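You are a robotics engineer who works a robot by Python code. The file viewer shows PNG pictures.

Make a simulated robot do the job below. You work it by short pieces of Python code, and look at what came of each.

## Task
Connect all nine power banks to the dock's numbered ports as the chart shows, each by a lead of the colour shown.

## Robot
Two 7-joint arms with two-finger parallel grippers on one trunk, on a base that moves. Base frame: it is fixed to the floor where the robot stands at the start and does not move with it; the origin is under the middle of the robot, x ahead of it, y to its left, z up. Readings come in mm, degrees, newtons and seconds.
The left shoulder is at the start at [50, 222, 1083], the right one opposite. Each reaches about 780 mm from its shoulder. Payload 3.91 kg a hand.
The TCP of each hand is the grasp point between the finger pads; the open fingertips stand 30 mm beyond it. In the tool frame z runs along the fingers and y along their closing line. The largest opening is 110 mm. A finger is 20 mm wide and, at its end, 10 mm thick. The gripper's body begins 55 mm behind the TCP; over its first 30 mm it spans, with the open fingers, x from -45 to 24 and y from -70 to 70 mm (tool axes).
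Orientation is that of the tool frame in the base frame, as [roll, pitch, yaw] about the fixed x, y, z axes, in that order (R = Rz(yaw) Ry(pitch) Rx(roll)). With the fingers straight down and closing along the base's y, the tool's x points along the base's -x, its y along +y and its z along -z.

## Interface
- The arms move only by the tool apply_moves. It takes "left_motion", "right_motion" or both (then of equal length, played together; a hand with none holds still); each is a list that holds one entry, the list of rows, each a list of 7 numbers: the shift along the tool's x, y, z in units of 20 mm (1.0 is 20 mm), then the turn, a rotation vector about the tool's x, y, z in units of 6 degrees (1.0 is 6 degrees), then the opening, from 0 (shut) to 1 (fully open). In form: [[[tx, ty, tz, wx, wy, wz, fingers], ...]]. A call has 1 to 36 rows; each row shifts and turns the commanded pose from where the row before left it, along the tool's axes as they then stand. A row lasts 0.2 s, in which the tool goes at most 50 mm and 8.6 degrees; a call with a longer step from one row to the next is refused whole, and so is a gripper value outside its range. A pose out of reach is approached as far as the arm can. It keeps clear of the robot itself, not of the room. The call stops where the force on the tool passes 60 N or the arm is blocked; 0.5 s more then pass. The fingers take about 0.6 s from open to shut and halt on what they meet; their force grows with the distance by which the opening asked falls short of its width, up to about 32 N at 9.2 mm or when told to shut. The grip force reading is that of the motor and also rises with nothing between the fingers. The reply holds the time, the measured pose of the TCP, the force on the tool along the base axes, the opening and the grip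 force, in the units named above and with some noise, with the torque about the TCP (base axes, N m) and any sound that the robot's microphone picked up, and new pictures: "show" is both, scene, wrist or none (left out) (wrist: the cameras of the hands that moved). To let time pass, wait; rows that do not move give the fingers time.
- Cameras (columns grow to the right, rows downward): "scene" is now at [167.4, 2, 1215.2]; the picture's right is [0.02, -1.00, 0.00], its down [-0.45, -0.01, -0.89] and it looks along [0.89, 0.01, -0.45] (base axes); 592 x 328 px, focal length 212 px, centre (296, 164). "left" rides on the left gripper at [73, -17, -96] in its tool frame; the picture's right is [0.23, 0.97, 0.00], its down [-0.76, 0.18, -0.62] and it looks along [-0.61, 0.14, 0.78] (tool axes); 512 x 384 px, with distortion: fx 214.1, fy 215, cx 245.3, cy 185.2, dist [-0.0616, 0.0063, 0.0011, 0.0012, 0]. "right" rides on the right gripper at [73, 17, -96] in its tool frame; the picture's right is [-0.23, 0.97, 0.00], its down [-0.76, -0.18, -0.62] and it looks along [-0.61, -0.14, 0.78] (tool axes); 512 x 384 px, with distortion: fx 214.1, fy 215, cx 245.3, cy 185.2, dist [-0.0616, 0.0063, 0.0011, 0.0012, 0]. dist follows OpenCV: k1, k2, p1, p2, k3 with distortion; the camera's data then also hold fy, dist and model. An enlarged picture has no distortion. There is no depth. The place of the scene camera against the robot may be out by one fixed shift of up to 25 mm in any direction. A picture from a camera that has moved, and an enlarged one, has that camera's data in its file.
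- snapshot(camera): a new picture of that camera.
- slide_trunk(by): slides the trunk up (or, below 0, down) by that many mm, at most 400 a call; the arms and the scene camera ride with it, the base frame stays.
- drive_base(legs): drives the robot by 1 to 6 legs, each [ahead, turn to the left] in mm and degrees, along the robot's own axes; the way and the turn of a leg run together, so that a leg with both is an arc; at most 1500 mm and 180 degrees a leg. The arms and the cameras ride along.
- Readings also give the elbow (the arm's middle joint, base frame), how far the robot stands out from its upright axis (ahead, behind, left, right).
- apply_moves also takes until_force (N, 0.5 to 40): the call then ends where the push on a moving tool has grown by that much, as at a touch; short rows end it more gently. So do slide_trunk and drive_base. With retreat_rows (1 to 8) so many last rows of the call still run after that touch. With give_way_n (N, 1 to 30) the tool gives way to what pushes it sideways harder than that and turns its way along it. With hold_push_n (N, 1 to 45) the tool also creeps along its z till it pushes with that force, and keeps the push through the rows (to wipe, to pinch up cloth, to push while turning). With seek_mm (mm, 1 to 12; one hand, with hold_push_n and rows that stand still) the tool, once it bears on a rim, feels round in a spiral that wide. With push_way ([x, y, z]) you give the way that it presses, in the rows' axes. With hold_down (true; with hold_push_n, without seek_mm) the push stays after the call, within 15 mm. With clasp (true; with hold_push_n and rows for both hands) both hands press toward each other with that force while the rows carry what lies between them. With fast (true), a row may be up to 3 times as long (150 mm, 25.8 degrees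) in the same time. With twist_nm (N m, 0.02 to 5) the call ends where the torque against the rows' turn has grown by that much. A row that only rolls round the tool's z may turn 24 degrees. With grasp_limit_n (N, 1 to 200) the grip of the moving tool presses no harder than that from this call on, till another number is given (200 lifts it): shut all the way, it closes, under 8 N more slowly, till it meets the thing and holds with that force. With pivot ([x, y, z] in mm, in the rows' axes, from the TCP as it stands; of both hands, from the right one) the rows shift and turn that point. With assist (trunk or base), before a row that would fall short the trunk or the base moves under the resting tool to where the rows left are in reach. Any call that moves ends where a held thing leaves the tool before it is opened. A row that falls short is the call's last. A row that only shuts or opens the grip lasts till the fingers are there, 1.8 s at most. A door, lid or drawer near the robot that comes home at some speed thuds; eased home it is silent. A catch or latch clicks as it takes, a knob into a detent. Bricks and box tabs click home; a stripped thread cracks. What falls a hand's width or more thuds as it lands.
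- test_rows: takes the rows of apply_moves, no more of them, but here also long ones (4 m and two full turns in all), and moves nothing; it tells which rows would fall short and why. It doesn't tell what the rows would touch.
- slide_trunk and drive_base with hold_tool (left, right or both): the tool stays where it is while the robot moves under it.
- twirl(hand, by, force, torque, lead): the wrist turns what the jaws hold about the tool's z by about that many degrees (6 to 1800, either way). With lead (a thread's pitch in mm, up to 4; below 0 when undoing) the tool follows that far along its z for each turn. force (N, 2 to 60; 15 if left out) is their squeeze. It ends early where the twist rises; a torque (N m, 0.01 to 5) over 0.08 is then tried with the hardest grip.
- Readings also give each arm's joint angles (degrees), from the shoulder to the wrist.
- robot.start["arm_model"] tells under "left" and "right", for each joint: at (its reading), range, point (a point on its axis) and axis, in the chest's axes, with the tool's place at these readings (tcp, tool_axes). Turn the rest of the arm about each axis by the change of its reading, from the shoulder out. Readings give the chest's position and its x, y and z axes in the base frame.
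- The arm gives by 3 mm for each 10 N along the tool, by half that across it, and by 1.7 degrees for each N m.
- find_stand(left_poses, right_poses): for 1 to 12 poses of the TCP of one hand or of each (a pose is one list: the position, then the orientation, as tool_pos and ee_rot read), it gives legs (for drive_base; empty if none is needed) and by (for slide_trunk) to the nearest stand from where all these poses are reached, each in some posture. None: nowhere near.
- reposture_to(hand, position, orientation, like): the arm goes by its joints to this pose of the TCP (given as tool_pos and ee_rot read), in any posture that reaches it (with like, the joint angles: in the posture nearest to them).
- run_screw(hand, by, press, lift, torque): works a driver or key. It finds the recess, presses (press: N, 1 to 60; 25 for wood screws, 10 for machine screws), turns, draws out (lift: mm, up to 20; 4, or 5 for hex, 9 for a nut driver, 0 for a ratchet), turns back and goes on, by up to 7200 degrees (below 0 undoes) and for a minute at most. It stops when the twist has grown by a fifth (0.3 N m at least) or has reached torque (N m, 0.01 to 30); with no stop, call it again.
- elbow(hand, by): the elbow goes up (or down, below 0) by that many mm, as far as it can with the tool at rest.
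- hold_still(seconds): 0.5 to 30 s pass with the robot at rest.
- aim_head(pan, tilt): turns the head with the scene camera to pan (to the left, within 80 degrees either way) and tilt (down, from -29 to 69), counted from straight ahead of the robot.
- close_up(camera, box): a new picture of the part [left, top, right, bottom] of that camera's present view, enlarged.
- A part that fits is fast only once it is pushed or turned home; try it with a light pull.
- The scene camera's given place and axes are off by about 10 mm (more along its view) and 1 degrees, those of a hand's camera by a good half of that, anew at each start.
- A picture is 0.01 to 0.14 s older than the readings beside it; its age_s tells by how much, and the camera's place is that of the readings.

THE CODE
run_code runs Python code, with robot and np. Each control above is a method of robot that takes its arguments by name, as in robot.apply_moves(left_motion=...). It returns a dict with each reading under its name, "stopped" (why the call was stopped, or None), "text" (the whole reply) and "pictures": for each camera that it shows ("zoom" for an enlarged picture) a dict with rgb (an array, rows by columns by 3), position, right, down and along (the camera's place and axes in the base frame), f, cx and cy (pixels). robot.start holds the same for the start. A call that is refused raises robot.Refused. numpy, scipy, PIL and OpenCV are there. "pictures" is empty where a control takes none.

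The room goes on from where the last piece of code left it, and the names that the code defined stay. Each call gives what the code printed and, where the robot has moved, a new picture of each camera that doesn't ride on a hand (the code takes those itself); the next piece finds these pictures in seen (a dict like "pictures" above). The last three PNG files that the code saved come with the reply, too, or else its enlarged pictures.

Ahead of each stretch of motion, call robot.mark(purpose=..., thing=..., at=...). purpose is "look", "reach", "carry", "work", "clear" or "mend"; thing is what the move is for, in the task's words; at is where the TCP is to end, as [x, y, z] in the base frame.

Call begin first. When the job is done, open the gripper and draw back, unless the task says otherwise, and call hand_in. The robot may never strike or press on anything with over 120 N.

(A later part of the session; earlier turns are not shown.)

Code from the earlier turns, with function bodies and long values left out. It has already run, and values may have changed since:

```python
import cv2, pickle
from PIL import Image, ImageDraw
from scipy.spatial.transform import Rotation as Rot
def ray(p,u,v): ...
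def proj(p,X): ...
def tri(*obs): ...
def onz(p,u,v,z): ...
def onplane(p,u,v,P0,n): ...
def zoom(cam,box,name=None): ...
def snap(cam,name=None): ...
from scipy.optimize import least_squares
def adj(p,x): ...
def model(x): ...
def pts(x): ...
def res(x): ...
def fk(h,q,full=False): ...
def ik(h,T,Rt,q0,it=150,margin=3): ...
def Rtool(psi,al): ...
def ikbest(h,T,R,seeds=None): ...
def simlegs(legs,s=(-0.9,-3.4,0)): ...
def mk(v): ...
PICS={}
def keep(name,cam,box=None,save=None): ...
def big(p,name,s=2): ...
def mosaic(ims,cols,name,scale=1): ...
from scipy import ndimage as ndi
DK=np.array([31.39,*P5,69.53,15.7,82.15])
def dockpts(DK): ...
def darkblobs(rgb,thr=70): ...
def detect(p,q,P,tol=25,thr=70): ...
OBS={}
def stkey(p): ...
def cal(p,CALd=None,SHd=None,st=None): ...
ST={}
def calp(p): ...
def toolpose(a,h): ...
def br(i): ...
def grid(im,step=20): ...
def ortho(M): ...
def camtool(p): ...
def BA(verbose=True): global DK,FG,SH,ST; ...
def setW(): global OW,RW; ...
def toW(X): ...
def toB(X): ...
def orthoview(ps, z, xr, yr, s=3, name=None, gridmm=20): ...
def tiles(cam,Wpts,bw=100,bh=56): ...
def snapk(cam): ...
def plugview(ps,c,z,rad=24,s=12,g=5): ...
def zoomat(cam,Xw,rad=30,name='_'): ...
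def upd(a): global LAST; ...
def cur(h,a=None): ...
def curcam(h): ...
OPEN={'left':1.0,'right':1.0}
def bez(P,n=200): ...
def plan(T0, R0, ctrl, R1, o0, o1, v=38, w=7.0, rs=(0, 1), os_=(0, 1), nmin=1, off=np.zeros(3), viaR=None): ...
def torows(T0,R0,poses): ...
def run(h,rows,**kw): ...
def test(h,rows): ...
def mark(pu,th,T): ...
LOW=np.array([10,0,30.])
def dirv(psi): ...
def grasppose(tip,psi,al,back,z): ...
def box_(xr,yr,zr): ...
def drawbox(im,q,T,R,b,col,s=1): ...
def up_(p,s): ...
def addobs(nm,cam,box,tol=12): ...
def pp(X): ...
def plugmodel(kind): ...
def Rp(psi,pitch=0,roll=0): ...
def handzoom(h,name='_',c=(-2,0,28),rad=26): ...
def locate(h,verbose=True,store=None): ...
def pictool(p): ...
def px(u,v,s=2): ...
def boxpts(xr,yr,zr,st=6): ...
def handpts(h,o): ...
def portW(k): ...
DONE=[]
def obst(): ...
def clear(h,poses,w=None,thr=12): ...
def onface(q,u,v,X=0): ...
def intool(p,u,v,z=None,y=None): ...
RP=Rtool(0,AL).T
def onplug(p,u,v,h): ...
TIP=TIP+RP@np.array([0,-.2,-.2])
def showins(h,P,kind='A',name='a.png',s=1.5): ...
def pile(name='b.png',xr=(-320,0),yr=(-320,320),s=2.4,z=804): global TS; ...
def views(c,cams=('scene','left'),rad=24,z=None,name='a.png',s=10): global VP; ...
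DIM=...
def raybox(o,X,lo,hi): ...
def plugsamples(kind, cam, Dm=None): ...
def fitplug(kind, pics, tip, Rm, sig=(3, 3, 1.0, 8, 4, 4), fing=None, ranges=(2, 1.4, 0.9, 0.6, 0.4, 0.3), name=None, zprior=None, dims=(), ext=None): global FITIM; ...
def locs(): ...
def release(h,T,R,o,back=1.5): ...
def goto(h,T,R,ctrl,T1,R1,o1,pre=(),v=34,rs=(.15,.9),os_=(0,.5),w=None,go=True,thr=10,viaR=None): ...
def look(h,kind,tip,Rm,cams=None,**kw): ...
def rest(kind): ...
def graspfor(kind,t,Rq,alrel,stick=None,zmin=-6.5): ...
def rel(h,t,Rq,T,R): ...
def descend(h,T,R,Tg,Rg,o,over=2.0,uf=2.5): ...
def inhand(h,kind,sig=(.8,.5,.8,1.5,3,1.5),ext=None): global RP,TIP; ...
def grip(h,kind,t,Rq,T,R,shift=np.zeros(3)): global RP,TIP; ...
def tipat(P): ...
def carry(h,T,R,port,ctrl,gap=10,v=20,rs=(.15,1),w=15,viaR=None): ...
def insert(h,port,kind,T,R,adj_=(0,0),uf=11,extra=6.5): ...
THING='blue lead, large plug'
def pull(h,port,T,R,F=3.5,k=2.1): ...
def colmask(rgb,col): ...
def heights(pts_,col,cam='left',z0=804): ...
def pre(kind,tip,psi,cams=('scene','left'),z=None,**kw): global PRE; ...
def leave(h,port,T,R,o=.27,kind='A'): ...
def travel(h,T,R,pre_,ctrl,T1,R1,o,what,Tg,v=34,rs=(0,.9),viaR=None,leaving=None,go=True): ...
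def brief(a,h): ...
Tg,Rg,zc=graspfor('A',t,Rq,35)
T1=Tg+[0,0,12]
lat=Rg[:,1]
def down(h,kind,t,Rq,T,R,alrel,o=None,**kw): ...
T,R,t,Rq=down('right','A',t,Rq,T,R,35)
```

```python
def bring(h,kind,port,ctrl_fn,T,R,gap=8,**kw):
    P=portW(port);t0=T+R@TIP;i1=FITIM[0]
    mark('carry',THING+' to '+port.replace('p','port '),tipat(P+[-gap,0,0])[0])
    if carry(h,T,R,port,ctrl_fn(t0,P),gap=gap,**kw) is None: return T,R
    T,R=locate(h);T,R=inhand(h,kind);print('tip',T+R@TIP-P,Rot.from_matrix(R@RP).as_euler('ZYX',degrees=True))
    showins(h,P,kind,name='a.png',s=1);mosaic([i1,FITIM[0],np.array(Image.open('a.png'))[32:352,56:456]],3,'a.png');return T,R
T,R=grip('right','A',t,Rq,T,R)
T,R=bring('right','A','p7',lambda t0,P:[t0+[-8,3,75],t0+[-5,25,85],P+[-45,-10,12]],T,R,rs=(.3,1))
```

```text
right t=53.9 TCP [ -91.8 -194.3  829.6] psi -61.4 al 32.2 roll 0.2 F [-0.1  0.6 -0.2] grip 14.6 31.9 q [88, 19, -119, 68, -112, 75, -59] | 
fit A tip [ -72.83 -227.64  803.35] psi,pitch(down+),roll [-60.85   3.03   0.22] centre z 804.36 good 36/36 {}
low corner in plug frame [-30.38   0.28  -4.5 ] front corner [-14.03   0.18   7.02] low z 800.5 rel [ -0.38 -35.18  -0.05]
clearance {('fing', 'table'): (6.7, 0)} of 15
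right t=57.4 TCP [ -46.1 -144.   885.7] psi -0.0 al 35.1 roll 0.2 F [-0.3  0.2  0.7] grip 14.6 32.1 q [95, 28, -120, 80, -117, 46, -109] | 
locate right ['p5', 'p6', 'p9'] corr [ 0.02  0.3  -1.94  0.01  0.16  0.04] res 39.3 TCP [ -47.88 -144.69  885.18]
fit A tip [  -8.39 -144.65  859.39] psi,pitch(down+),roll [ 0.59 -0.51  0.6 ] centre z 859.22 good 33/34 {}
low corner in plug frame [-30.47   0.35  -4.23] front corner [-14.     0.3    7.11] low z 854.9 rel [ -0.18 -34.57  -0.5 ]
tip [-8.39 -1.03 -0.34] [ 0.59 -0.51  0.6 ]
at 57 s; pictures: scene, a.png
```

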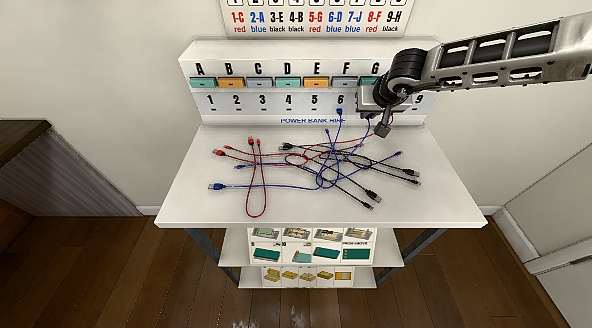

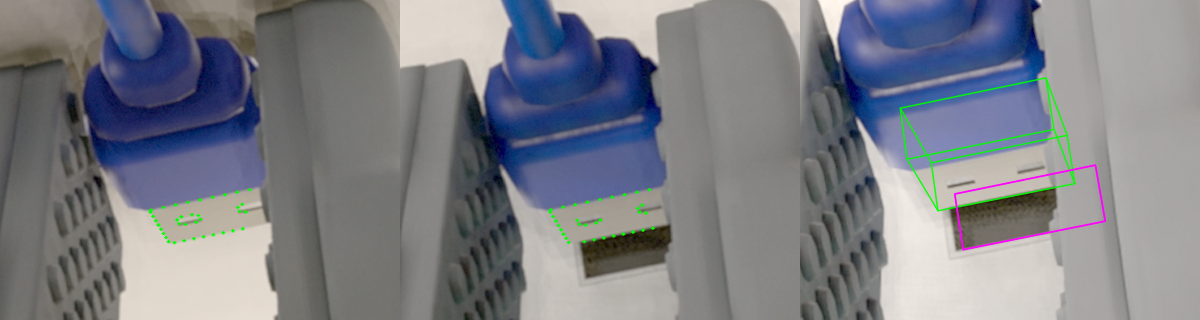

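```python
def locate(h,verbose=True,store=None):
    p0=snapk(h);q=cal(p0);P={k:v for k,v in dockpts(DK).items() if k not in DONE}
    if not P: return pictool(p0)
    ks=list(P);X=np.array([P[k] for k in ks]);uv=proj(q,X);c=(X-q['position'])
    ok=(c@q['along']>.45*np.linalg.norm(c,axis=1))&(uv[:,0]>8)&(uv[:,0]<504)&(uv[:,1]>8)&(uv[:,1]<300);ps=[];left=set(np.nonzero(ok)[0])
    while left:
        i=min(left,key=lambda j:uv[j,0]);g=[j for j in left if uv[j,0]<uv[i,0]+130 and abs(uv[j,1]-uv[i,1])<60];left-=set(g)
        lo=np.maximum(uv[g].min(0)-24,0);hi=np.minimum(uv[g].max(0)+24,[512,384]);p=keep('_',h,[*lo,*hi]);o=detect(p,cal(p),P,tol=6+p['f']/50,thr=80)
        if o: ps.append((p,o))
    def f(x):
        e=[x/[.8,.8,.8,.06,.06,.06]]
        for p,o in ps:
            if o: e.append((proj(cal(p,st=x),np.array([P[k] for k in o]))-np.array(list(o.values()))).ravel()/max(.3,p['f']/2000))
        return np.concatenate(e)
    while True:
        s=least_squares(f,np.zeros(6),loss='soft_l1');r_=np.abs(s.fun[6:]).reshape(-1,2).max(1) if len(s.fun)>6 else np.zeros(1)
        if r_.max()<4: break
        o,k=[(o,k) for p,o in ps for k in o][r_.argmax()];del o[k]
    ST[stkey(p0)]=s.x
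    if store:
        for i,(p,o) in enumerate(ps): PICS['%s_%d'%(store,i)]=p;OBS['%s_%d'%(store,i)]=o
    T,R=pictool(p0)
    if verbose: print('locate',h,sorted({k for p,o in ps for k in o}),'corr',s.x,'res',r_.max().round(1),'TCP',T)
    return T,R
PS={'A':(6.52,2.72),'C':(4.65,1.75)}
def portedge(h,port,kind):
    P=portW(port);p=zoomat(h,P,10);q=calp(p);g=cv2.GaussianBlur(p['rgb'].max(2).astype(np.float32),(0,0),1);w,hh=PS[kind];sg=-1 if h=='right' else 1
    ss=np.arange(-1.6,1.6,.02)
    def scan(pts_,d):
        o=[]
        for a in pts_:
            uv=proj(q,toB(P+np.array(a)+ss[:,None]*np.array(d))).astype(np.float32);v=cv2.remap(g,uv[None,:,0],uv[None,:,1],cv2.INTER_LINEAR)[0];gr=v[10:]-v[:-10];gr=gr*(v[:-10]<100);o.append(ss[5+gr.argmax()])
        return np.median(o),np.ptp(o)
    dz,e1=scan([[0,sg*y,hh] for y in np.linspace(0,w-1.5,5)],[0,0,1]);dy,e2=scan([[0,sg*w,z+dz] for z in np.linspace(hh-1.2,hh-.4,4)],[0,sg,0]);print('port offset y %.2f z %.2f (spread %.2f %.2f)'%(sg*dy,dz,e2,e1))
    return sg*dy,dz
T,R=locate('right');T,R=inhand('right','A');ad=portedge('right','p7','A');print('tip',T+R@TIP-portW('p7'))
if max(map(abs,ad))<.8: T,R,ok=insert('right','p7','A',T,R,ad,uf=20,extra=8)
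```

```text
locate right ['p5', 'p9'] corr [ 0.8   0.26 -1.99  0.    0.01  0.05] res 0.2 TCP [ -47.84 -144.22  885.23]
fit A tip [  -8.28 -144.29  859.44] psi,pitch(down+),roll [ 0.78 -0.57  0.56] centre z 859.25 good 36/37 {}
low corner in plug frame [-30.54   0.54  -4.21] front corner [-14.06   0.39   7.12] low z 854.9 rel [ -0.52 -34.5   -0.48]
port offset y -0.32 z 0.08 (spread 0.02 0.02)
tip [-8.28 -0.67 -0.29]
right t=59.9 TCP [ -26.6 -144.   885.8] psi -1.2 al 33.8 roll -0.5 F [-12.6  -1.9  -0.1] grip 14.6 32.4 q [94, 24, -118, 72, -111, 46, -116] | 
    ['heard: snap']
tip [11.94 -0.06 -0.07] torque [-0.04  0.25 -0.04]
at 60 s; pictures: scene, a.png
```

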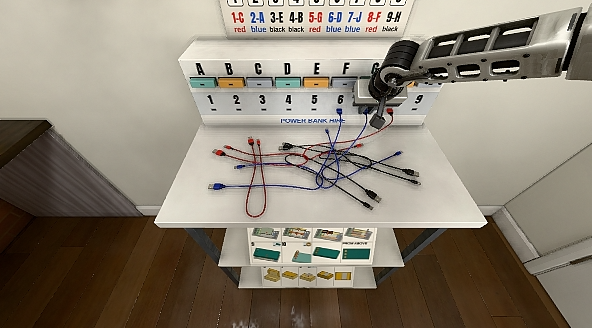

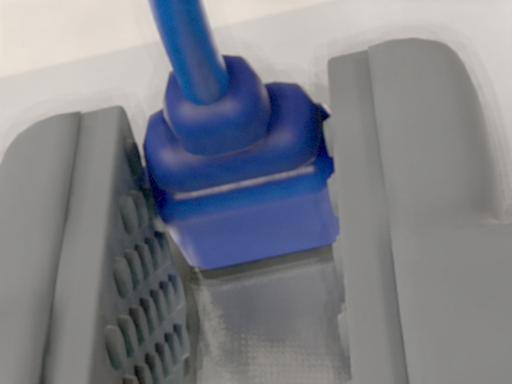

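```python
T,R=pull('right','p7',T,R,F=4.5);locs();o=pile()
```

```text
right t=60.7 TCP [ -27.  -144.2  885.3] psi -1.1 al 34.8 roll -0.3 F [ 4.3  1.  -2.7] grip 14.6 32.0 q [94, 25, -118, 73, -114, 46, -113] | 
moved [-0.36  0.14 -0.51] tip [11.95  0.15 -0.02]
scene corr [ 0.15  0.09  0.09 -0.   -0.02  0.  ] 14
at 61 s; pictures: scene, b.png
```

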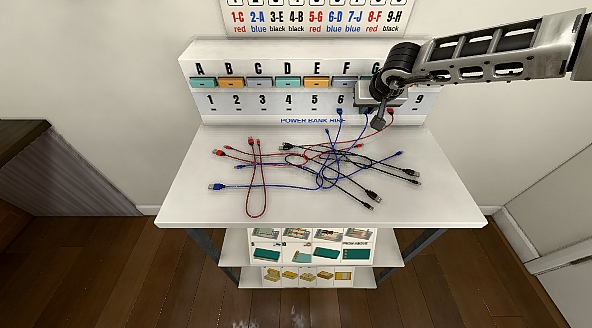

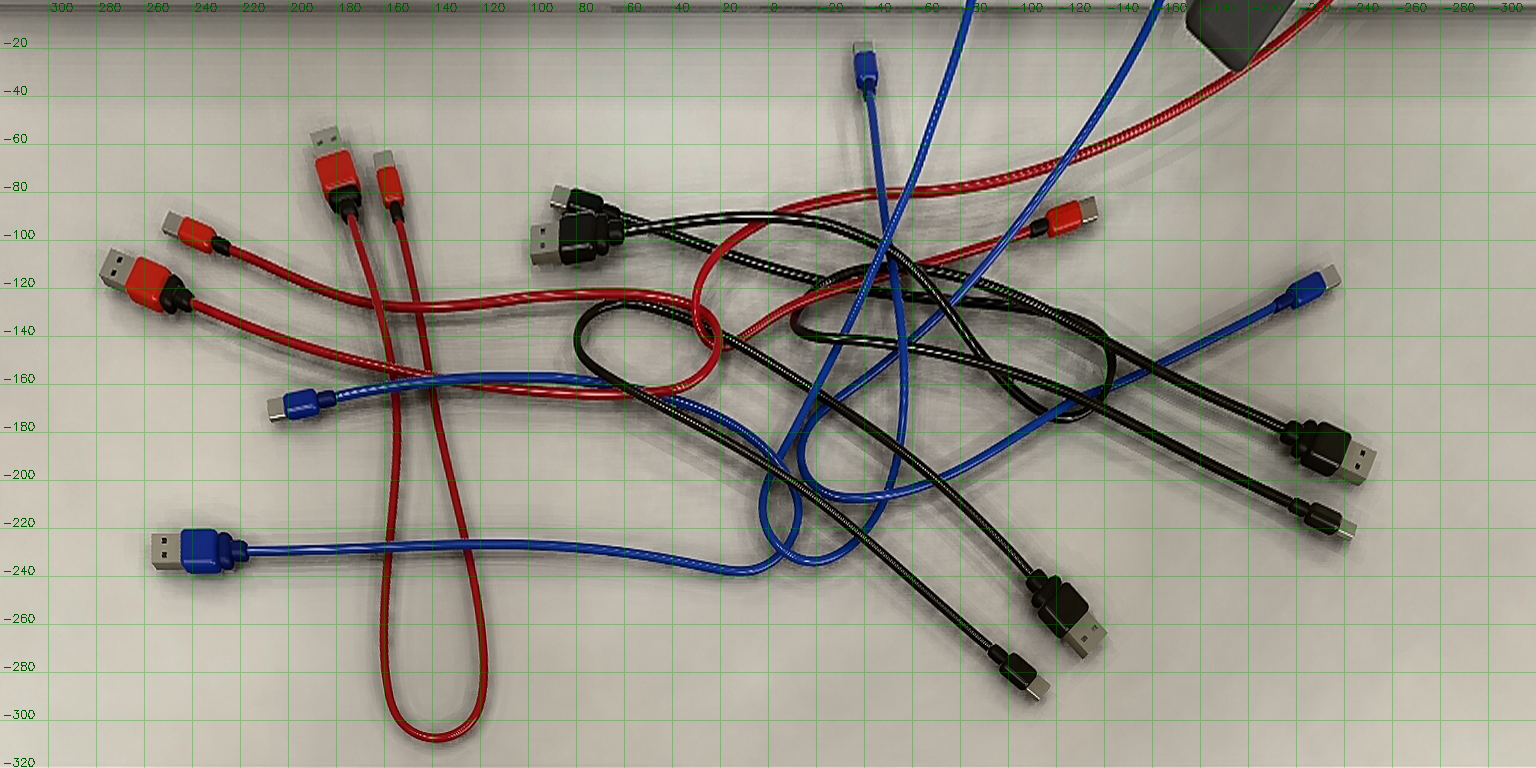

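```python
t,Rq=pre('A',(-195.5,-250.5),-112,cams=('scene',));i0=FITIM[0]
Tg,Rg,zc=graspfor('A',t,Rq,35);T,R=locate('right',False);T1=Tg+[0,0,12]
travel('right',T,R,leave('right','p7',T,R),[T+[-60,-10,75],T1+[0,5,110]],T1,Rg,.25,'black lead, large plug for port 9',Tg,v=32,rs=(.05,.85))
THING='black lead, large plug'
T,R=locate('right');t,Rq=look('right','A',t,Rq,sig=(3,3,1.5,6,4,4),ext=rest('A'));rel('right',t,Rq,T,R);keep('_','right',None,'b.png');mosaic([i0,FITIM[0]],2,'a.png')
```

```text
fit A tip [-195.7  -249.68  804.45] psi,pitch(down+),roll [-114.21   -0.08   -5.92] centre z 804.42 good 71/73 {}
clearance {} of 25
right t=62.9 TCP [ -46.1 -144.6  909.7] psi -1.1 al 34.8 roll -0.3 F [-0.3  0.3 -0.2] grip 29.7 0.1 q [97, 28, -118, 81, -114, 49, -111] | 
right t=68.2 TCP [-181.9 -216.6  842.4] psi -113.9 al 35.2 roll 0.1 F [ 0.2 -0.5  0.3] grip 28.1 0.0 q [86, 21, -115, 68, -94, 97, -18] | 
locate right [] corr [0. 0. 0. 0. 0. 0.] res 0.0 TCP [-180.35 -216.74  842.92]
fit A tip [-194.92 -250.67  803.14] psi,pitch(down+),roll [-111.77    1.96   -0.07] centre z 803.79 good 80/81 {}
low corner in plug frame [-28.16   0.64   8.53] front corner [-12.21  -0.04  20.58] low z 812.6 rel [ -2.44 -37.07   0.32]
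at 68 s; pictures: scene, b.png, a.png
```

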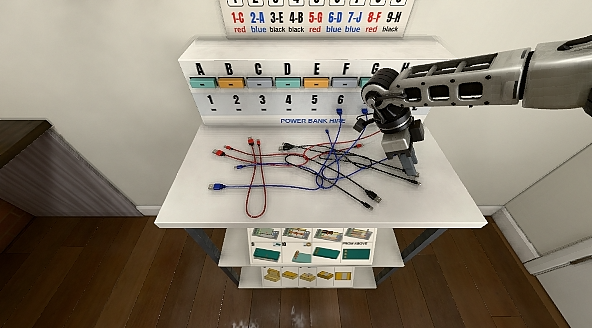

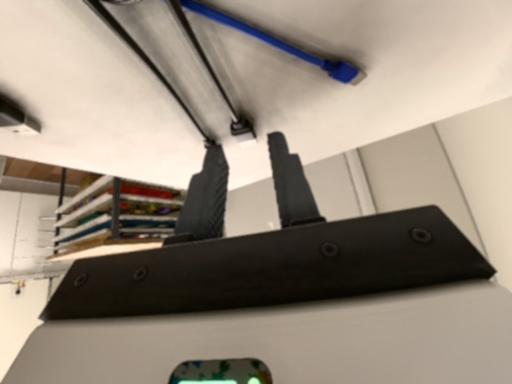

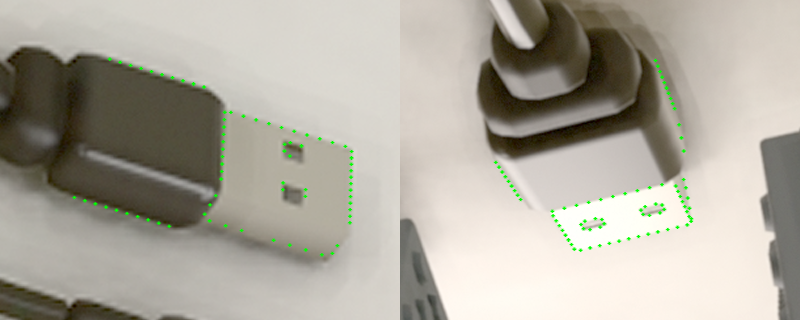

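```python
def touchfix(h):
    p0=snapk(h);T,R=pictool(p0);dz=800.45-(T+R@LOW)[2];Rc=np.stack([p0['right'],p0['down'],p0['along']],1)
    ST[stkey(p0)]=ST.get(stkey(p0),np.zeros(6))+np.r_[Rc.T@[0,0,dz],0,0,0];print('touch fix %.2f'%dz);return pictool(p0)
def down(h,kind,t,Rq,T,R,alrel,o=None,**kw):
    Tg,Rg,zc=graspfor(kind,t,Rq,alrel,**kw);print('zc',zc)
    a=descend(h,T,R,Tg,Rg,o or OPEN[h],over=2.6);T,R=locate(h,False)
    if a['stopped'] and abs((T+R@LOW)[2]-800.45)<1.8: T,R=touchfix(h)
    t,Rq=look(h,kind,t,Rq,sig=(2,2,1,3,3,3),ext=rest(kind));rel(h,t,Rq,T,R);return T,R,t,Rq
T,R,t,Rq=down('right','A',t,Rq,T,R,35,o=.22)
```

```text
zc -3.8631586910765865
right t=69.9 TCP [-180.1 -214.6  832.1] psi -111.7 al 33.2 roll -0.2 F [-0.1  0.6 -0.6] grip 23.4 0.1 q [86, 22, -115, 69, -95, 95, -19] | stopped in row 6 (right hand): the force on the tool changed by as muc
touch fix -1.63
fit A tip [-193.69 -248.44  802.21] psi,pitch(down+),roll [-112.16    3.88    0.  ] centre z 803.50 good 63/65 {}
low corner in plug frame [-28.77  -0.54  -3.72] front corner [-12.82  -0.35   8.35] low z 800.4 rel [  0.68 -37.11  -0.22]
at 70 s; pictures: scene, a.png
```

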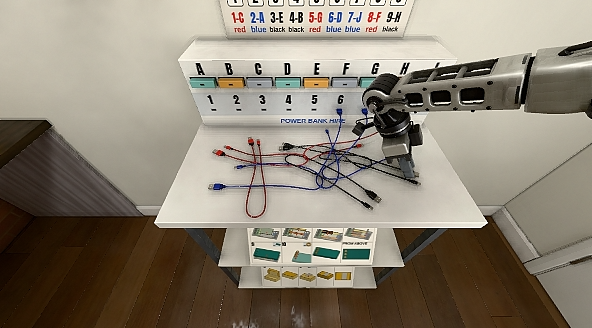

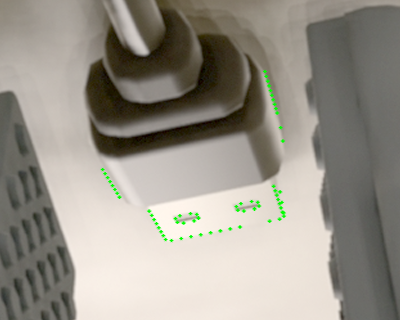

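```python
t2,Rq2=look('right','A',t,Rq,sig=(4,2,3,3,4,3));rel('right',t2,Rq2,T,R)
p=handzoom('right',rad=34);Image.fromarray(br(up_(p,1.3))).save('a.png')
p=zoomat('scene',t+[10,25,5],32);Image.fromarray(br(up_(p,1.3))).save('b.png')
```

```text
fit A tip [-195.27 -251.28  800.77] psi,pitch(down+),roll [-112.72    1.63   -0.36] centre z 801.31 good 67/72 {}
low corner in plug frame [-32.16  -0.46  -1.24] front corner [-15.75  -0.18  10.19] low z 800.4 rel [  0.98 -34.87   0.23]
at 70 s; pictures: a.png, b.png
```

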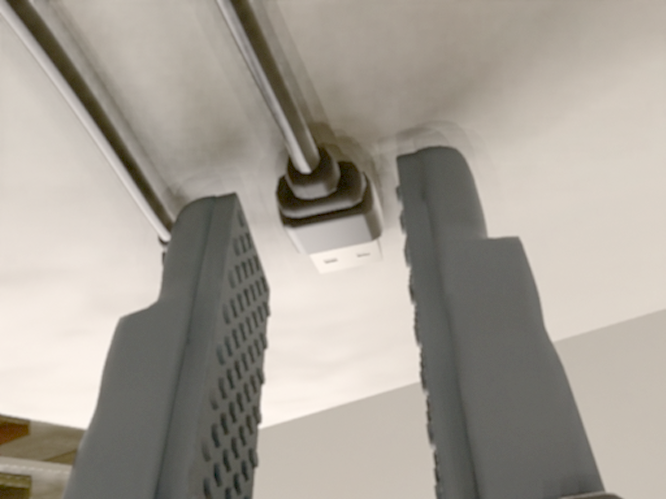

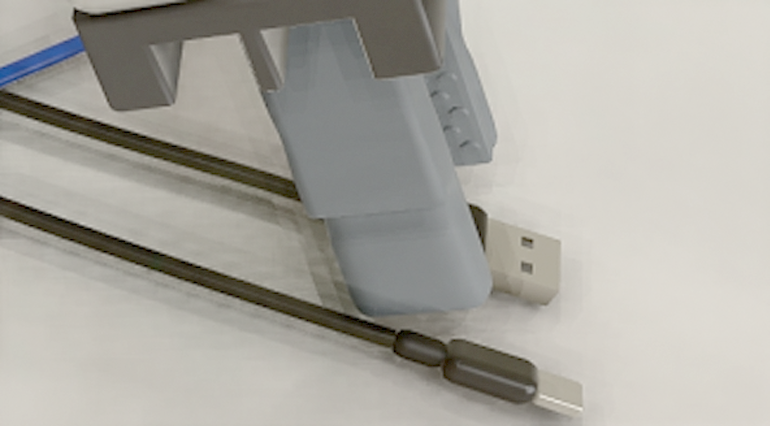

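```python
a=run('right',torows(T,R,[(T+[0,0,-z],R,.22) for z in(1.5,2.7,3.7,4.7)]),until_force=3.5)
T,R=locate('right',False);print((T+R@LOW)[2])
if a['stopped']: T,R=touchfix('right')
t,Rq=look('right','A',np.array([-194.9,-250.2,803]),Rp(-112,2),sig=(3,2,1,3,3,3),ext=rest('A'));rel('right',t,Rq,T,R)
t2,Rq2=look('right','A',t,Rq,sig=(4,2,3,3,4,3));rel('right',t2,Rq2,T,R)
```

```text
right t=71.6 TCP [-179.8 -214.2  831.7] psi -111.7 al 33.2 roll -0.2 F [-0.1 -0.3  0.3] grip 23.4 0.0 q [85, 22, -115, 69, -95, 95, -19] | stopped in row 4 (right hand): the force on the tool changed by as muc
801.6016494838549
touch fix -1.15
fit A tip [-193.57 -248.27  802.8 ] psi,pitch(down+),roll [-111.98    2.32   -0.  ] centre z 803.57 good 71/72 {}
low corner in plug frame [-29.12  -0.47  -3.53] front corner [-12.85  -0.33   8.1 ] low z 800.5 rel [  0.48 -35.56  -0.22]
fit A tip [-195.34 -251.42  801.2 ] psi,pitch(down+),roll [-112.8     1.68   -0.39] centre z 801.75 good 64/71 {}
low corner in plug frame [-32.79  -0.47  -1.71] front corner [-16.4   -0.17   9.74] low z 800.5 rel [  1.05 -34.93   0.23]
at 72 s; pictures: scene, a.png
```

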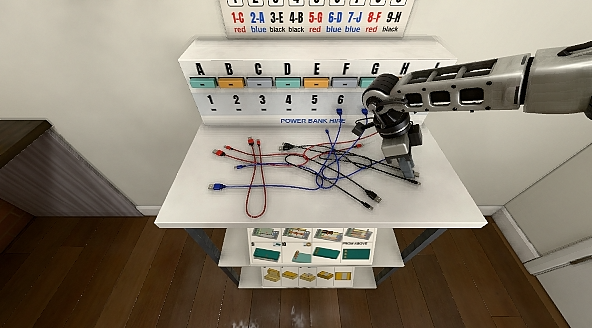

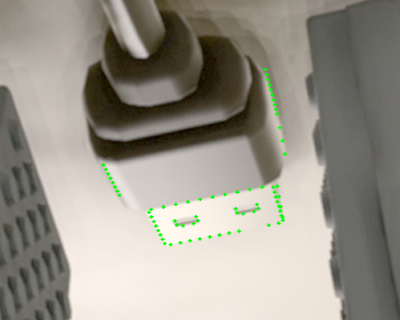

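```python
T,R=grip('right','A',t,Rq,T,R)
T,R=bring('right','A','p9',lambda t0,P:[t0+[5,0,50],P+[-75,5,10]],T,R,rs=(.05,.95),v=22)
ad=portedge('right','p9','A')
```

```text
right t=72.1 TCP [-179.8 -215.1  831.6] psi -111.7 al 33.2 roll -0.2 F [-0.5  0.3  0. ] grip 14.8 32.1 q [85, 22, -115, 69, -95, 95, -19] | 
fit A tip [-193.95 -249.27  803.99] psi,pitch(down+),roll [-111.34    1.69    0.35] centre z 804.55 good 34/34 {}
low corner in plug frame [-29.27   0.1   -3.25] front corner [-12.87   0.13   8.2 ] low z 801.6 rel [  0.08 -34.93  -0.6 ]
clearance {('fing', 'table'): (6.7, 0)} of 22
right t=76.9 TCP [ -47.1 -287.3  888.2] psi -0.6 al 35.0 roll -0.2 F [-0.5  0.5 -0.3] grip 15.0 32.0 q [97, 45, -122, 79, -109, 37, -129] | 
locate right ['p9'] corr [ 1.82 -0.78 -0.07  0.01  0.01  0.  ] res 0.1 TCP [ -47.85 -285.12  887.02]
fit A tip [  -9.56 -285.82  859.94] psi,pitch(down+),roll [-0.6  -0.38  0.43] centre z 859.81 good 40/40 {}
low corner in plug frame [-29.3    0.14  -3.04] front corner [-12.84   0.25   8.32] low z 856.7 rel [  0.39 -34.62  -0.82]
tip [-9.56  1.41  0.21] [-0.6  -0.38  0.43]
port offset y 1.50 z -1.08 (spread 0.00 0.44)
at 77 s; pictures: scene, a.png
```

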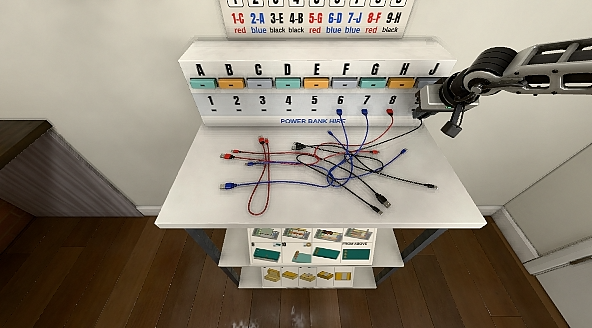

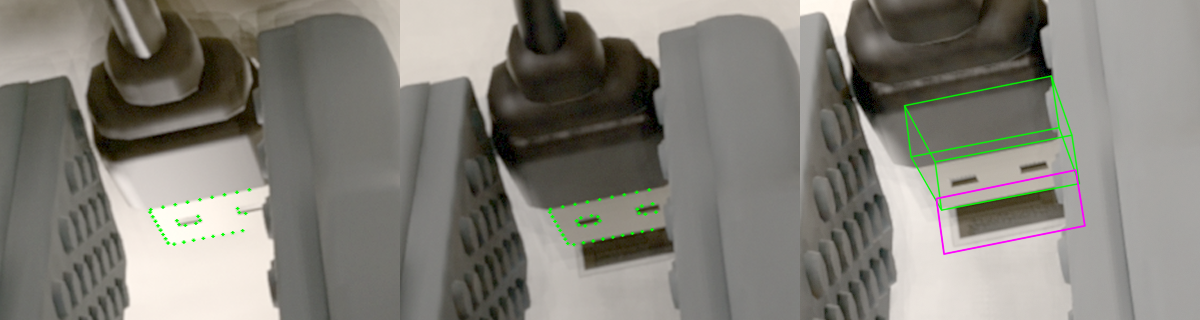

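```python
def aim(h,port,kind):
    DONE.append(port)
    try: T,R=locate(h)
    finally: DONE.remove(port)
    p0=snapk(h);Rc=np.stack([p0['right'],p0['down'],p0['along']],1)
    for it in range(2):
        ad=portedge(h,port,kind);ST[stkey(p0)]=ST.get(stkey(p0),np.zeros(6))-np.r_[Rc.T@RW@[0,ad[0],ad[1]],0,0,0]
    T,R=inhand(h,kind);i2=FITIM[0];P=portW(port);print('tip',T+R@TIP-P,Rot.from_matrix(R@RP).as_euler('ZYX',degrees=True))
    showins(h,P,kind,name='a.png',s=1);mosaic([i2,np.array(Image.open('a.png'))[32:352,56:456]],2,'a.png');return T,R
T,R=aim('right','p9','A');locs();o=pile()
```

```text
locate right [] corr [0. 0. 0. 0. 0. 0.] res 0.0 TCP [ -47.94 -287.07  887.53]
port offset y -0.33 z -0.62 (spread 0.02 0.00)
port offset y 0.02 z 0.02 (spread 0.04 0.02)
fit A tip [  -9.58 -287.48  861.03] psi,pitch(down+),roll [-0.73 -0.5   0.34] centre z 860.87 good 40/40 {}
low corner in plug frame [-29.37   0.09  -2.96] front corner [-12.89   0.22   8.37] low z 857.8 rel [  0.46 -34.5   -0.72]
tip [-9.58 -0.25  1.3 ] [-0.73 -0.5   0.34]
scene corr [-0.02  0.08  0.13 -0.01  0.01 -0.01] 17
at 77 s; pictures: a.png, b.png
```

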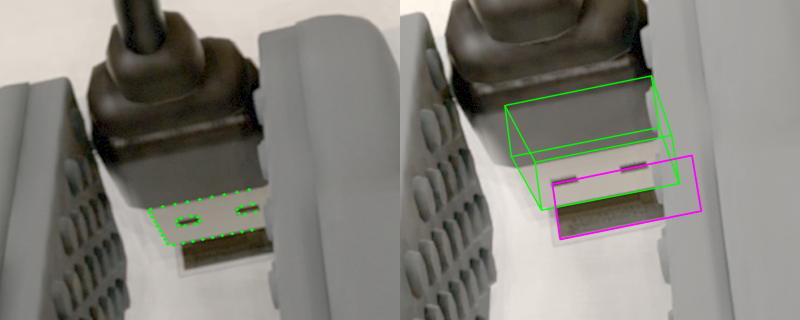

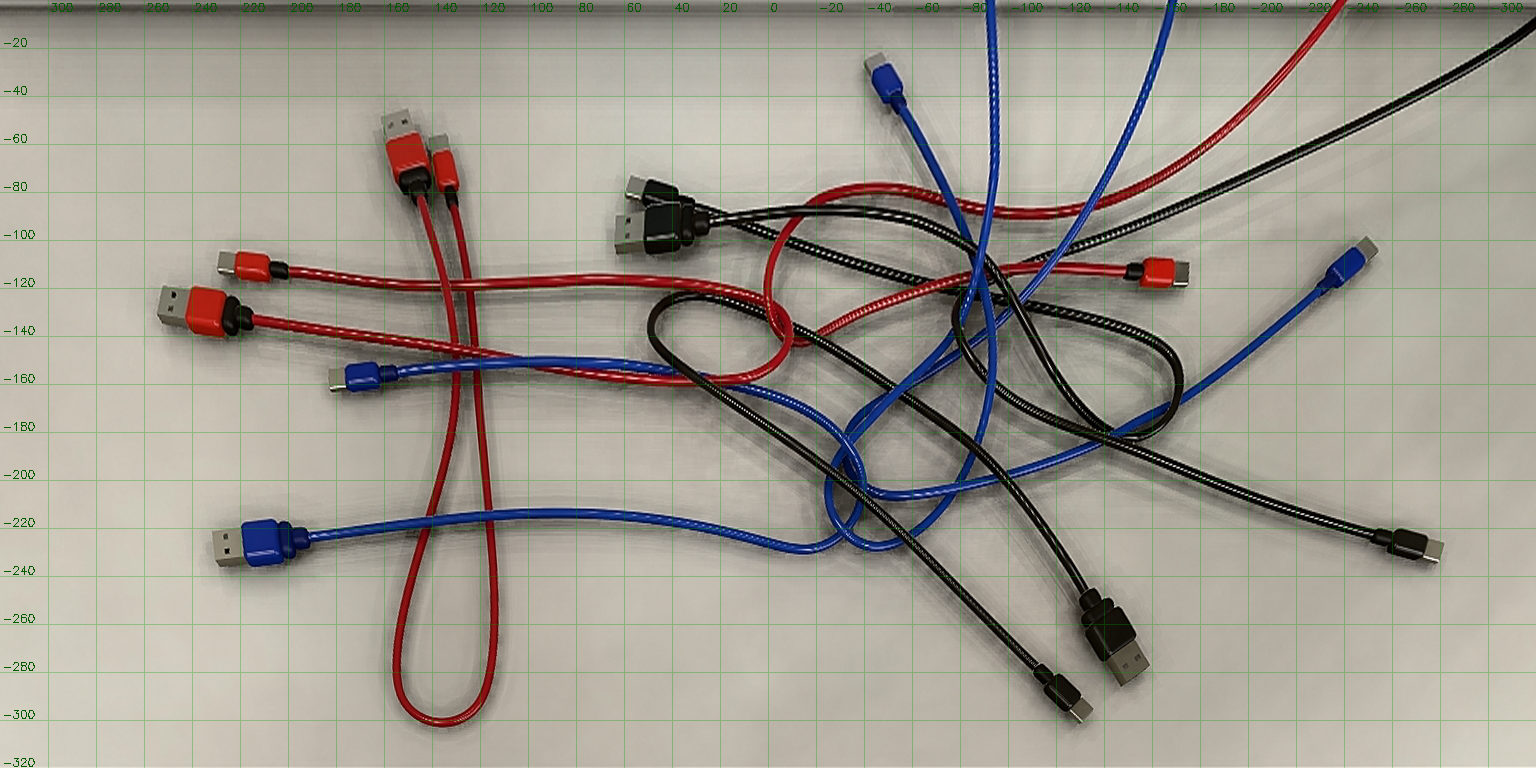

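```python
T,R,ok=insert('right','p9','A',T,R,(0,.2),uf=20,extra=8)
if ok: T,R=pull('right','p9',T,R,F=4.5)
```

```text
right t=80.1 TCP [ -26.8 -287.4  887.2] psi 0.2 al 34.0 roll -0.9 F [-6.7 -0.2  2. ] grip 14.7 31.9 q [95, 41, -121, 71, -102, 37, -138] | stopped in row 12 (right hand): the force on the tool changed by as mu
    ['heard: snap']
tip [11.34 -0.45  0.43] torque [-0.    0.04  0.01]
right t=80.8 TCP [ -27.4 -287.3  886.7] psi 0.0 al 35.0 roll -1.0 F [ 5.7 -1.3 -0.1] grip 14.7 32.6 q [95, 42, -121, 73, -105, 36, -135] | 
moved [-0.38 -0.28 -1.86] tip [11.49 -0.82 -0.69]
at 81 s; pictures: scene, a.png
```

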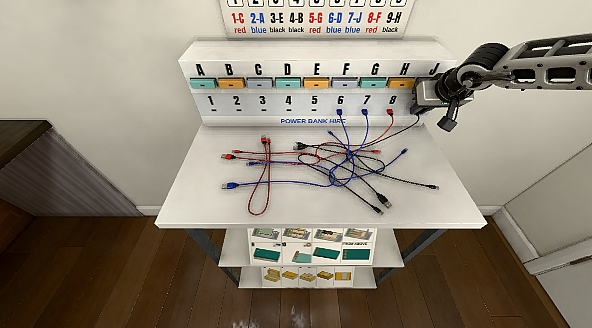

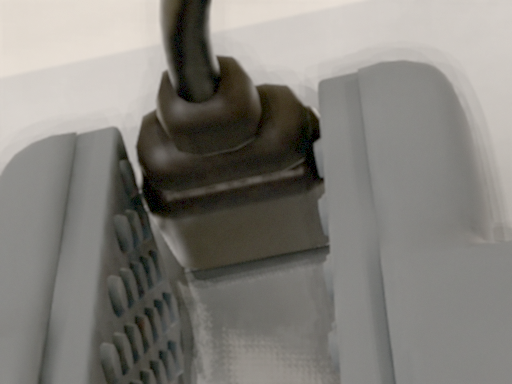

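```python
locate('left',False);locs()
views([(-92,45),(-68,145),(-122,228)],rad=30,s=8)
```

```text
scene corr [ 0.03  0.1   0.09 -0.01 -0.    0.  ] 16
at 81 s; pictures: a.png
```

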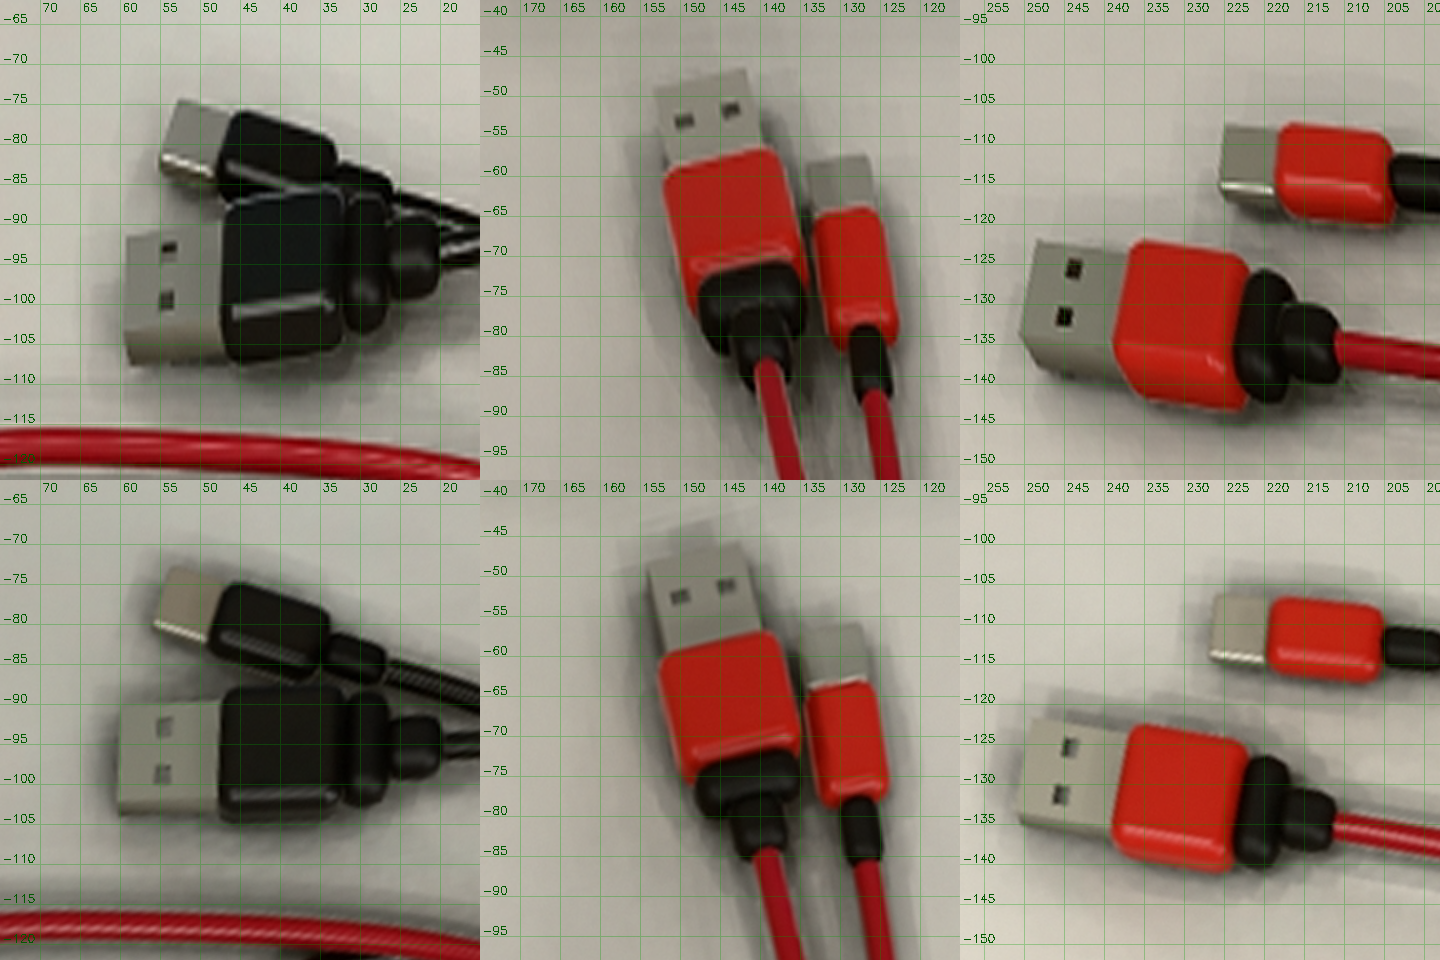

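```python
t,Rq=pre('A',(-97.5,60),91,z=802.3,sig=(3,3,2,6,10,8));IM=list(FITIM);PREK=PRE
t2,Rq2=pre('C',(-77,55),72,z=802.5,sig=(3,3,2,6,6,8));IM+=FITIM
mosaic(IM,4,'a.png')
heights([(-91,15),(-88,-10),(-88,-40),(-97,-70)],'k');heights([(-117,60),(-119,20),(-100,-4),(-80,-30),(-82,-70)],'r');heights([(-20,-92),(-60,-94),(-100,-90)],'b');
```

```text
fit A tip [-96.44  59.01 802.57] psi,pitch(down+),roll [89.8   6.3  -2.65] centre z 804.66 good 89/93 {}
fit C tip [-76.6   53.71 803.76] psi,pitch(down+),roll [73.67 -4.54 -1.68] centre z 802.68 good 55/70 {}
(-91, 15) [[-93.0, 15.0, 806.0], [-150.0, 20.0, 861.0], [-196.0, 23.0, 905.0], [-223.0, 26.0, 930.0]]
(-88, -10) [[-97.0, -9.0, 812.0], [-166.0, 1.0, 879.0], [-170.0, 1.0, 882.0], [-225.0, 9.0, 934.0], [-229.0, 9.0, 938.0], [-245.0, 12.0, 954.0]]
(-88, -40) [[-100.0, -37.0, 816.0], [-124.0, -33.0, 838.0], [-192.0, -18.0, 904.0], [-196.0, -18.0, 907.0], [-200.0, -17.0, 911.0]]
(-97, -70) [[-104.0, -68.0, 811.0], [-130.0, -61.0, 836.0], [-216.0, -36.0, 920.0]]
(-117, 60) [[-117.0, 60.0, 804.0], [-181.0, 58.0, 870.0]]
(-119, 20) [[-122.0, 20.0, 807.0], [-184.0, 25.0, 871.0]]
(-100, -4) [[-117.0, -2.0, 820.0], [-161.0, 4.0, 864.0]]
(-80, -30) [[-81.0, -30.0, 805.0], [-160.0, -16.0, 879.0]]
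(-82, -70) [[-79.0, -71.0, 801.0], [-144.0, -53.0, 862.0]]
(-20, -92) [[-120.0, -64.0, 886.0], [-137.0, -59.0, 900.0], [-185.0, -45.0, 940.0]]
(-60, -94) [[-124.0, -74.0, 862.0], [-172.0, -59.0, 904.0]]
(-100, -90) [[-135.0, -78.0, 839.0], [-161.0, -70.0, 864.0], [-195.0, -58.0, 897.0]]
at 81 s; pictures: a.png
```

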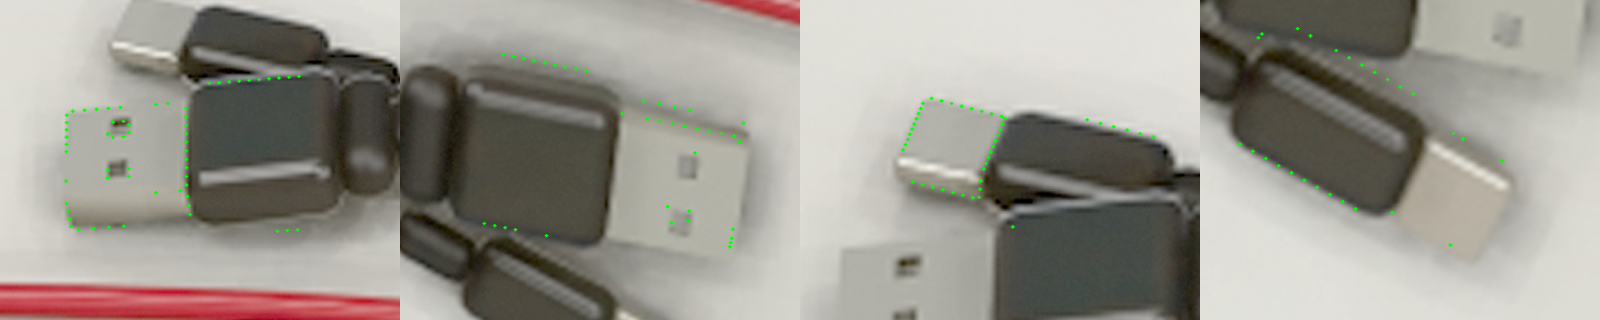

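```python
def both(pl,pr,TL,RL,TR,RR,**kw):
    N=max(len(pl),len(pr));pl=pl+[pl[-1]]*(N-len(pl));pr=pr+[pr[-1]]*(N-len(pr));rl,rr=torows(TL,RL,pl),torows(TR,RR,pr)
    a=robot.test_rows(left_motion=[rl],right_motion=[rr])['text']
    if 'short' in a or 'every row is in reach' not in a: print(a);return None
    a=robot.apply_moves(left_motion=[rl],right_motion=[rr],**kw);upd(a);OPEN['left']=rl[-1][6];OPEN['right']=rr[-1][6];brief(a,'left');brief(a,'right');return a
t,Rq=np.array([-97.2,59.8,802.2]),Rp(90.5,6)
Tg,Rg,zc=graspfor('A',t,Rq,35);T1=Tg+[0,11,16]
TR,RR=locate('right',False);TL,RL=locate('left',False)
pr=leave('right','p9',TR,RR);pr+=plan(pr[-1][0],RR,[TR+[-60,-5,70],np.array([-190,-290,980.])],Rtool(-60,30),.27,.25,v=26)
pl=plan(TL,RL,[TL+[30,0,-150],T1+[-40,20,150],T1],Rg,1,.2,v=42,rs=(0,.85),os_=(0,.8));clear('left',pl);clear('right',pr[3:])
mark('reach','black lead, large plug for port 3',Tg)
a=both(pl,pr,TL,RL,TR,RR)
T,R=locate('left',store='l3');t,Rq=look('left','A',t,Rq,sig=(3,3,1.5,6,5,4),ext=rest('A'));rel('left',t,Rq,T,R)
p=handzoom('left',c=(0,0,38),rad=32);Image.fromarray(br(up_(p,1.5))).save('b.png')
```

```text
clearance {} of 19
clearance {} of 11
left hand would fall short: row 17, 18, 19 (row 17: joint 2 at its end (1 is at the shoulder); short by 23.0 mm and 1.0 degrees; no clear posture reaches the last pose from here; it does with the base 100.0 mm ahead and 0.0 to the left; it does with the tool turned by [14.0, -22.0, -15.0] degrees about the base axes; with assist the robot looks for a place from which the rows are in reach)
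locate left ['A', 'B', 'C', 'D', 'G', 'H', 'p1', 'p2', 'p3', 'p4'] corr [-0.66  0.29  0.62 -0.04 -0.02  0.02] res 0.7 TCP [-295.18  179.49 1326.52]
fit A tip [-95.29  59.59 802.26] psi,pitch(down+),roll [87.39  7.37 -1.77] centre z 804.70 good 73/76 {}
low corner in plug frame [ 45.79 199.42 510.71] front corner [ 46.84 179.45 510.24] low z 1296.5 rel [-86.99   1.35   7.43]
at 81 s; pictures: scene, a.png, b.png
```

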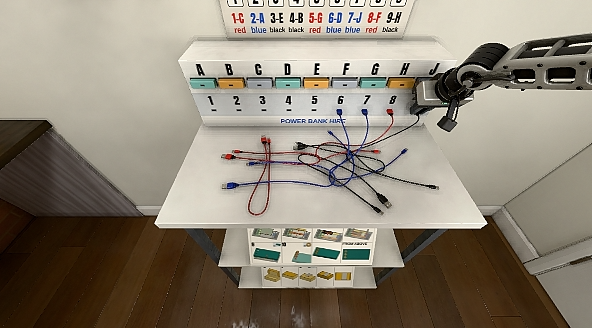

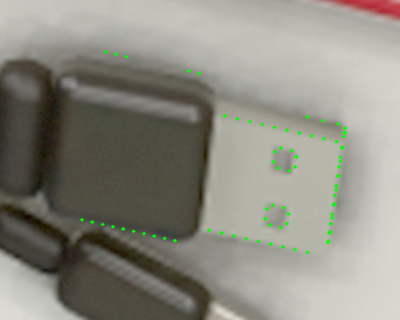

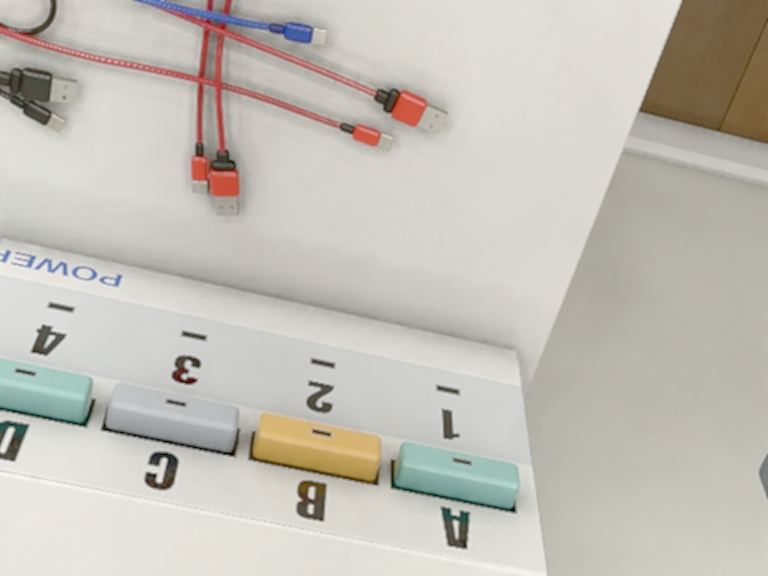

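```python
TR,RR=locate('right',False)
pr=leave('right','p9',TR,RR);pr+=plan(pr[-1][0],RR,[TR+[-70,-5,70],np.array([-230,-290,980.])],Rtool(-60,30),.27,.25,v=30)
mark('clear','black lead in port 9',pr[-1][0]);run('right',torows(TR,RR,pr))
mark('reach','black lead, large plug for port 3',Tg)
a=upd(robot.drive_base(legs=[[60,0]]));print(a['stopped'],a['robot x, y, heading'],toW(a['chest position']),[l for l in a['text'].split('\n') if 'cut' in l or 'bump' in l])
def locs():
    p0=snapk('scene');P={k:v for k,v in dockpts(DK).items() if k not in DONE};ps=[];uv=proj(cal(p0),np.array(list(dockpts(DK).values())));lo=uv.min(0)-15;hi=uv.max(0)+15;m=(lo[0]+hi[0])/2
    for b in([lo[0],lo[1],m+8,hi[1]],[m-8,lo[1],hi[0],hi[1]]):
        p=keep('_','scene',np.maximum(b,0));o=detect(p,cal(p),P,tol=12,thr=80)
        if o: ps.append((p,o))
    def f(x): return np.concatenate([x/[1,1,1,.05,.05,.05]]+[(proj(cal(p,st=x),np.array([P[k] for k in o]))-np.array(list(o.values()))).ravel()/.3 for p,o in ps])
    s=least_squares(f,np.zeros(6),loss='soft_l1');s=least_squares(f,s.x,loss='cauchy');ST[stkey(p0)]=s.x;print('scene corr',s.x,sum(len(o) for p,o in ps))
locs();TL,RL=locate('left',store='l4')
```

```text
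right t=84.6 TCP [-234.6 -290.9  983.9] psi -59.6 al 29.7 roll -0.3 F [ 0.4  0.8 -0.6] grip 28.4 0.1 q [114, 56, -120, 119, -108, 91, -58] | 
None [320.9, -238.0, 32.0] [-604.7    18.91 1152.9 ] []
scene corr [-0.03  0.1   0.07 -0.01 -0.   -0.  ] 16
locate left ['A', 'B', 'C', 'D', 'F', 'G', 'J', 'p1', 'p2', 'p3', 'p4'] corr [ 0.75 -0.45 -0.12  0.01 -0.    0.01] res 1.2 TCP [-235.81  180.13 1326.99]
at 86 s; pictures: scene, 639_zoom.png, 641_zoom.png, 642_zoom.png
```

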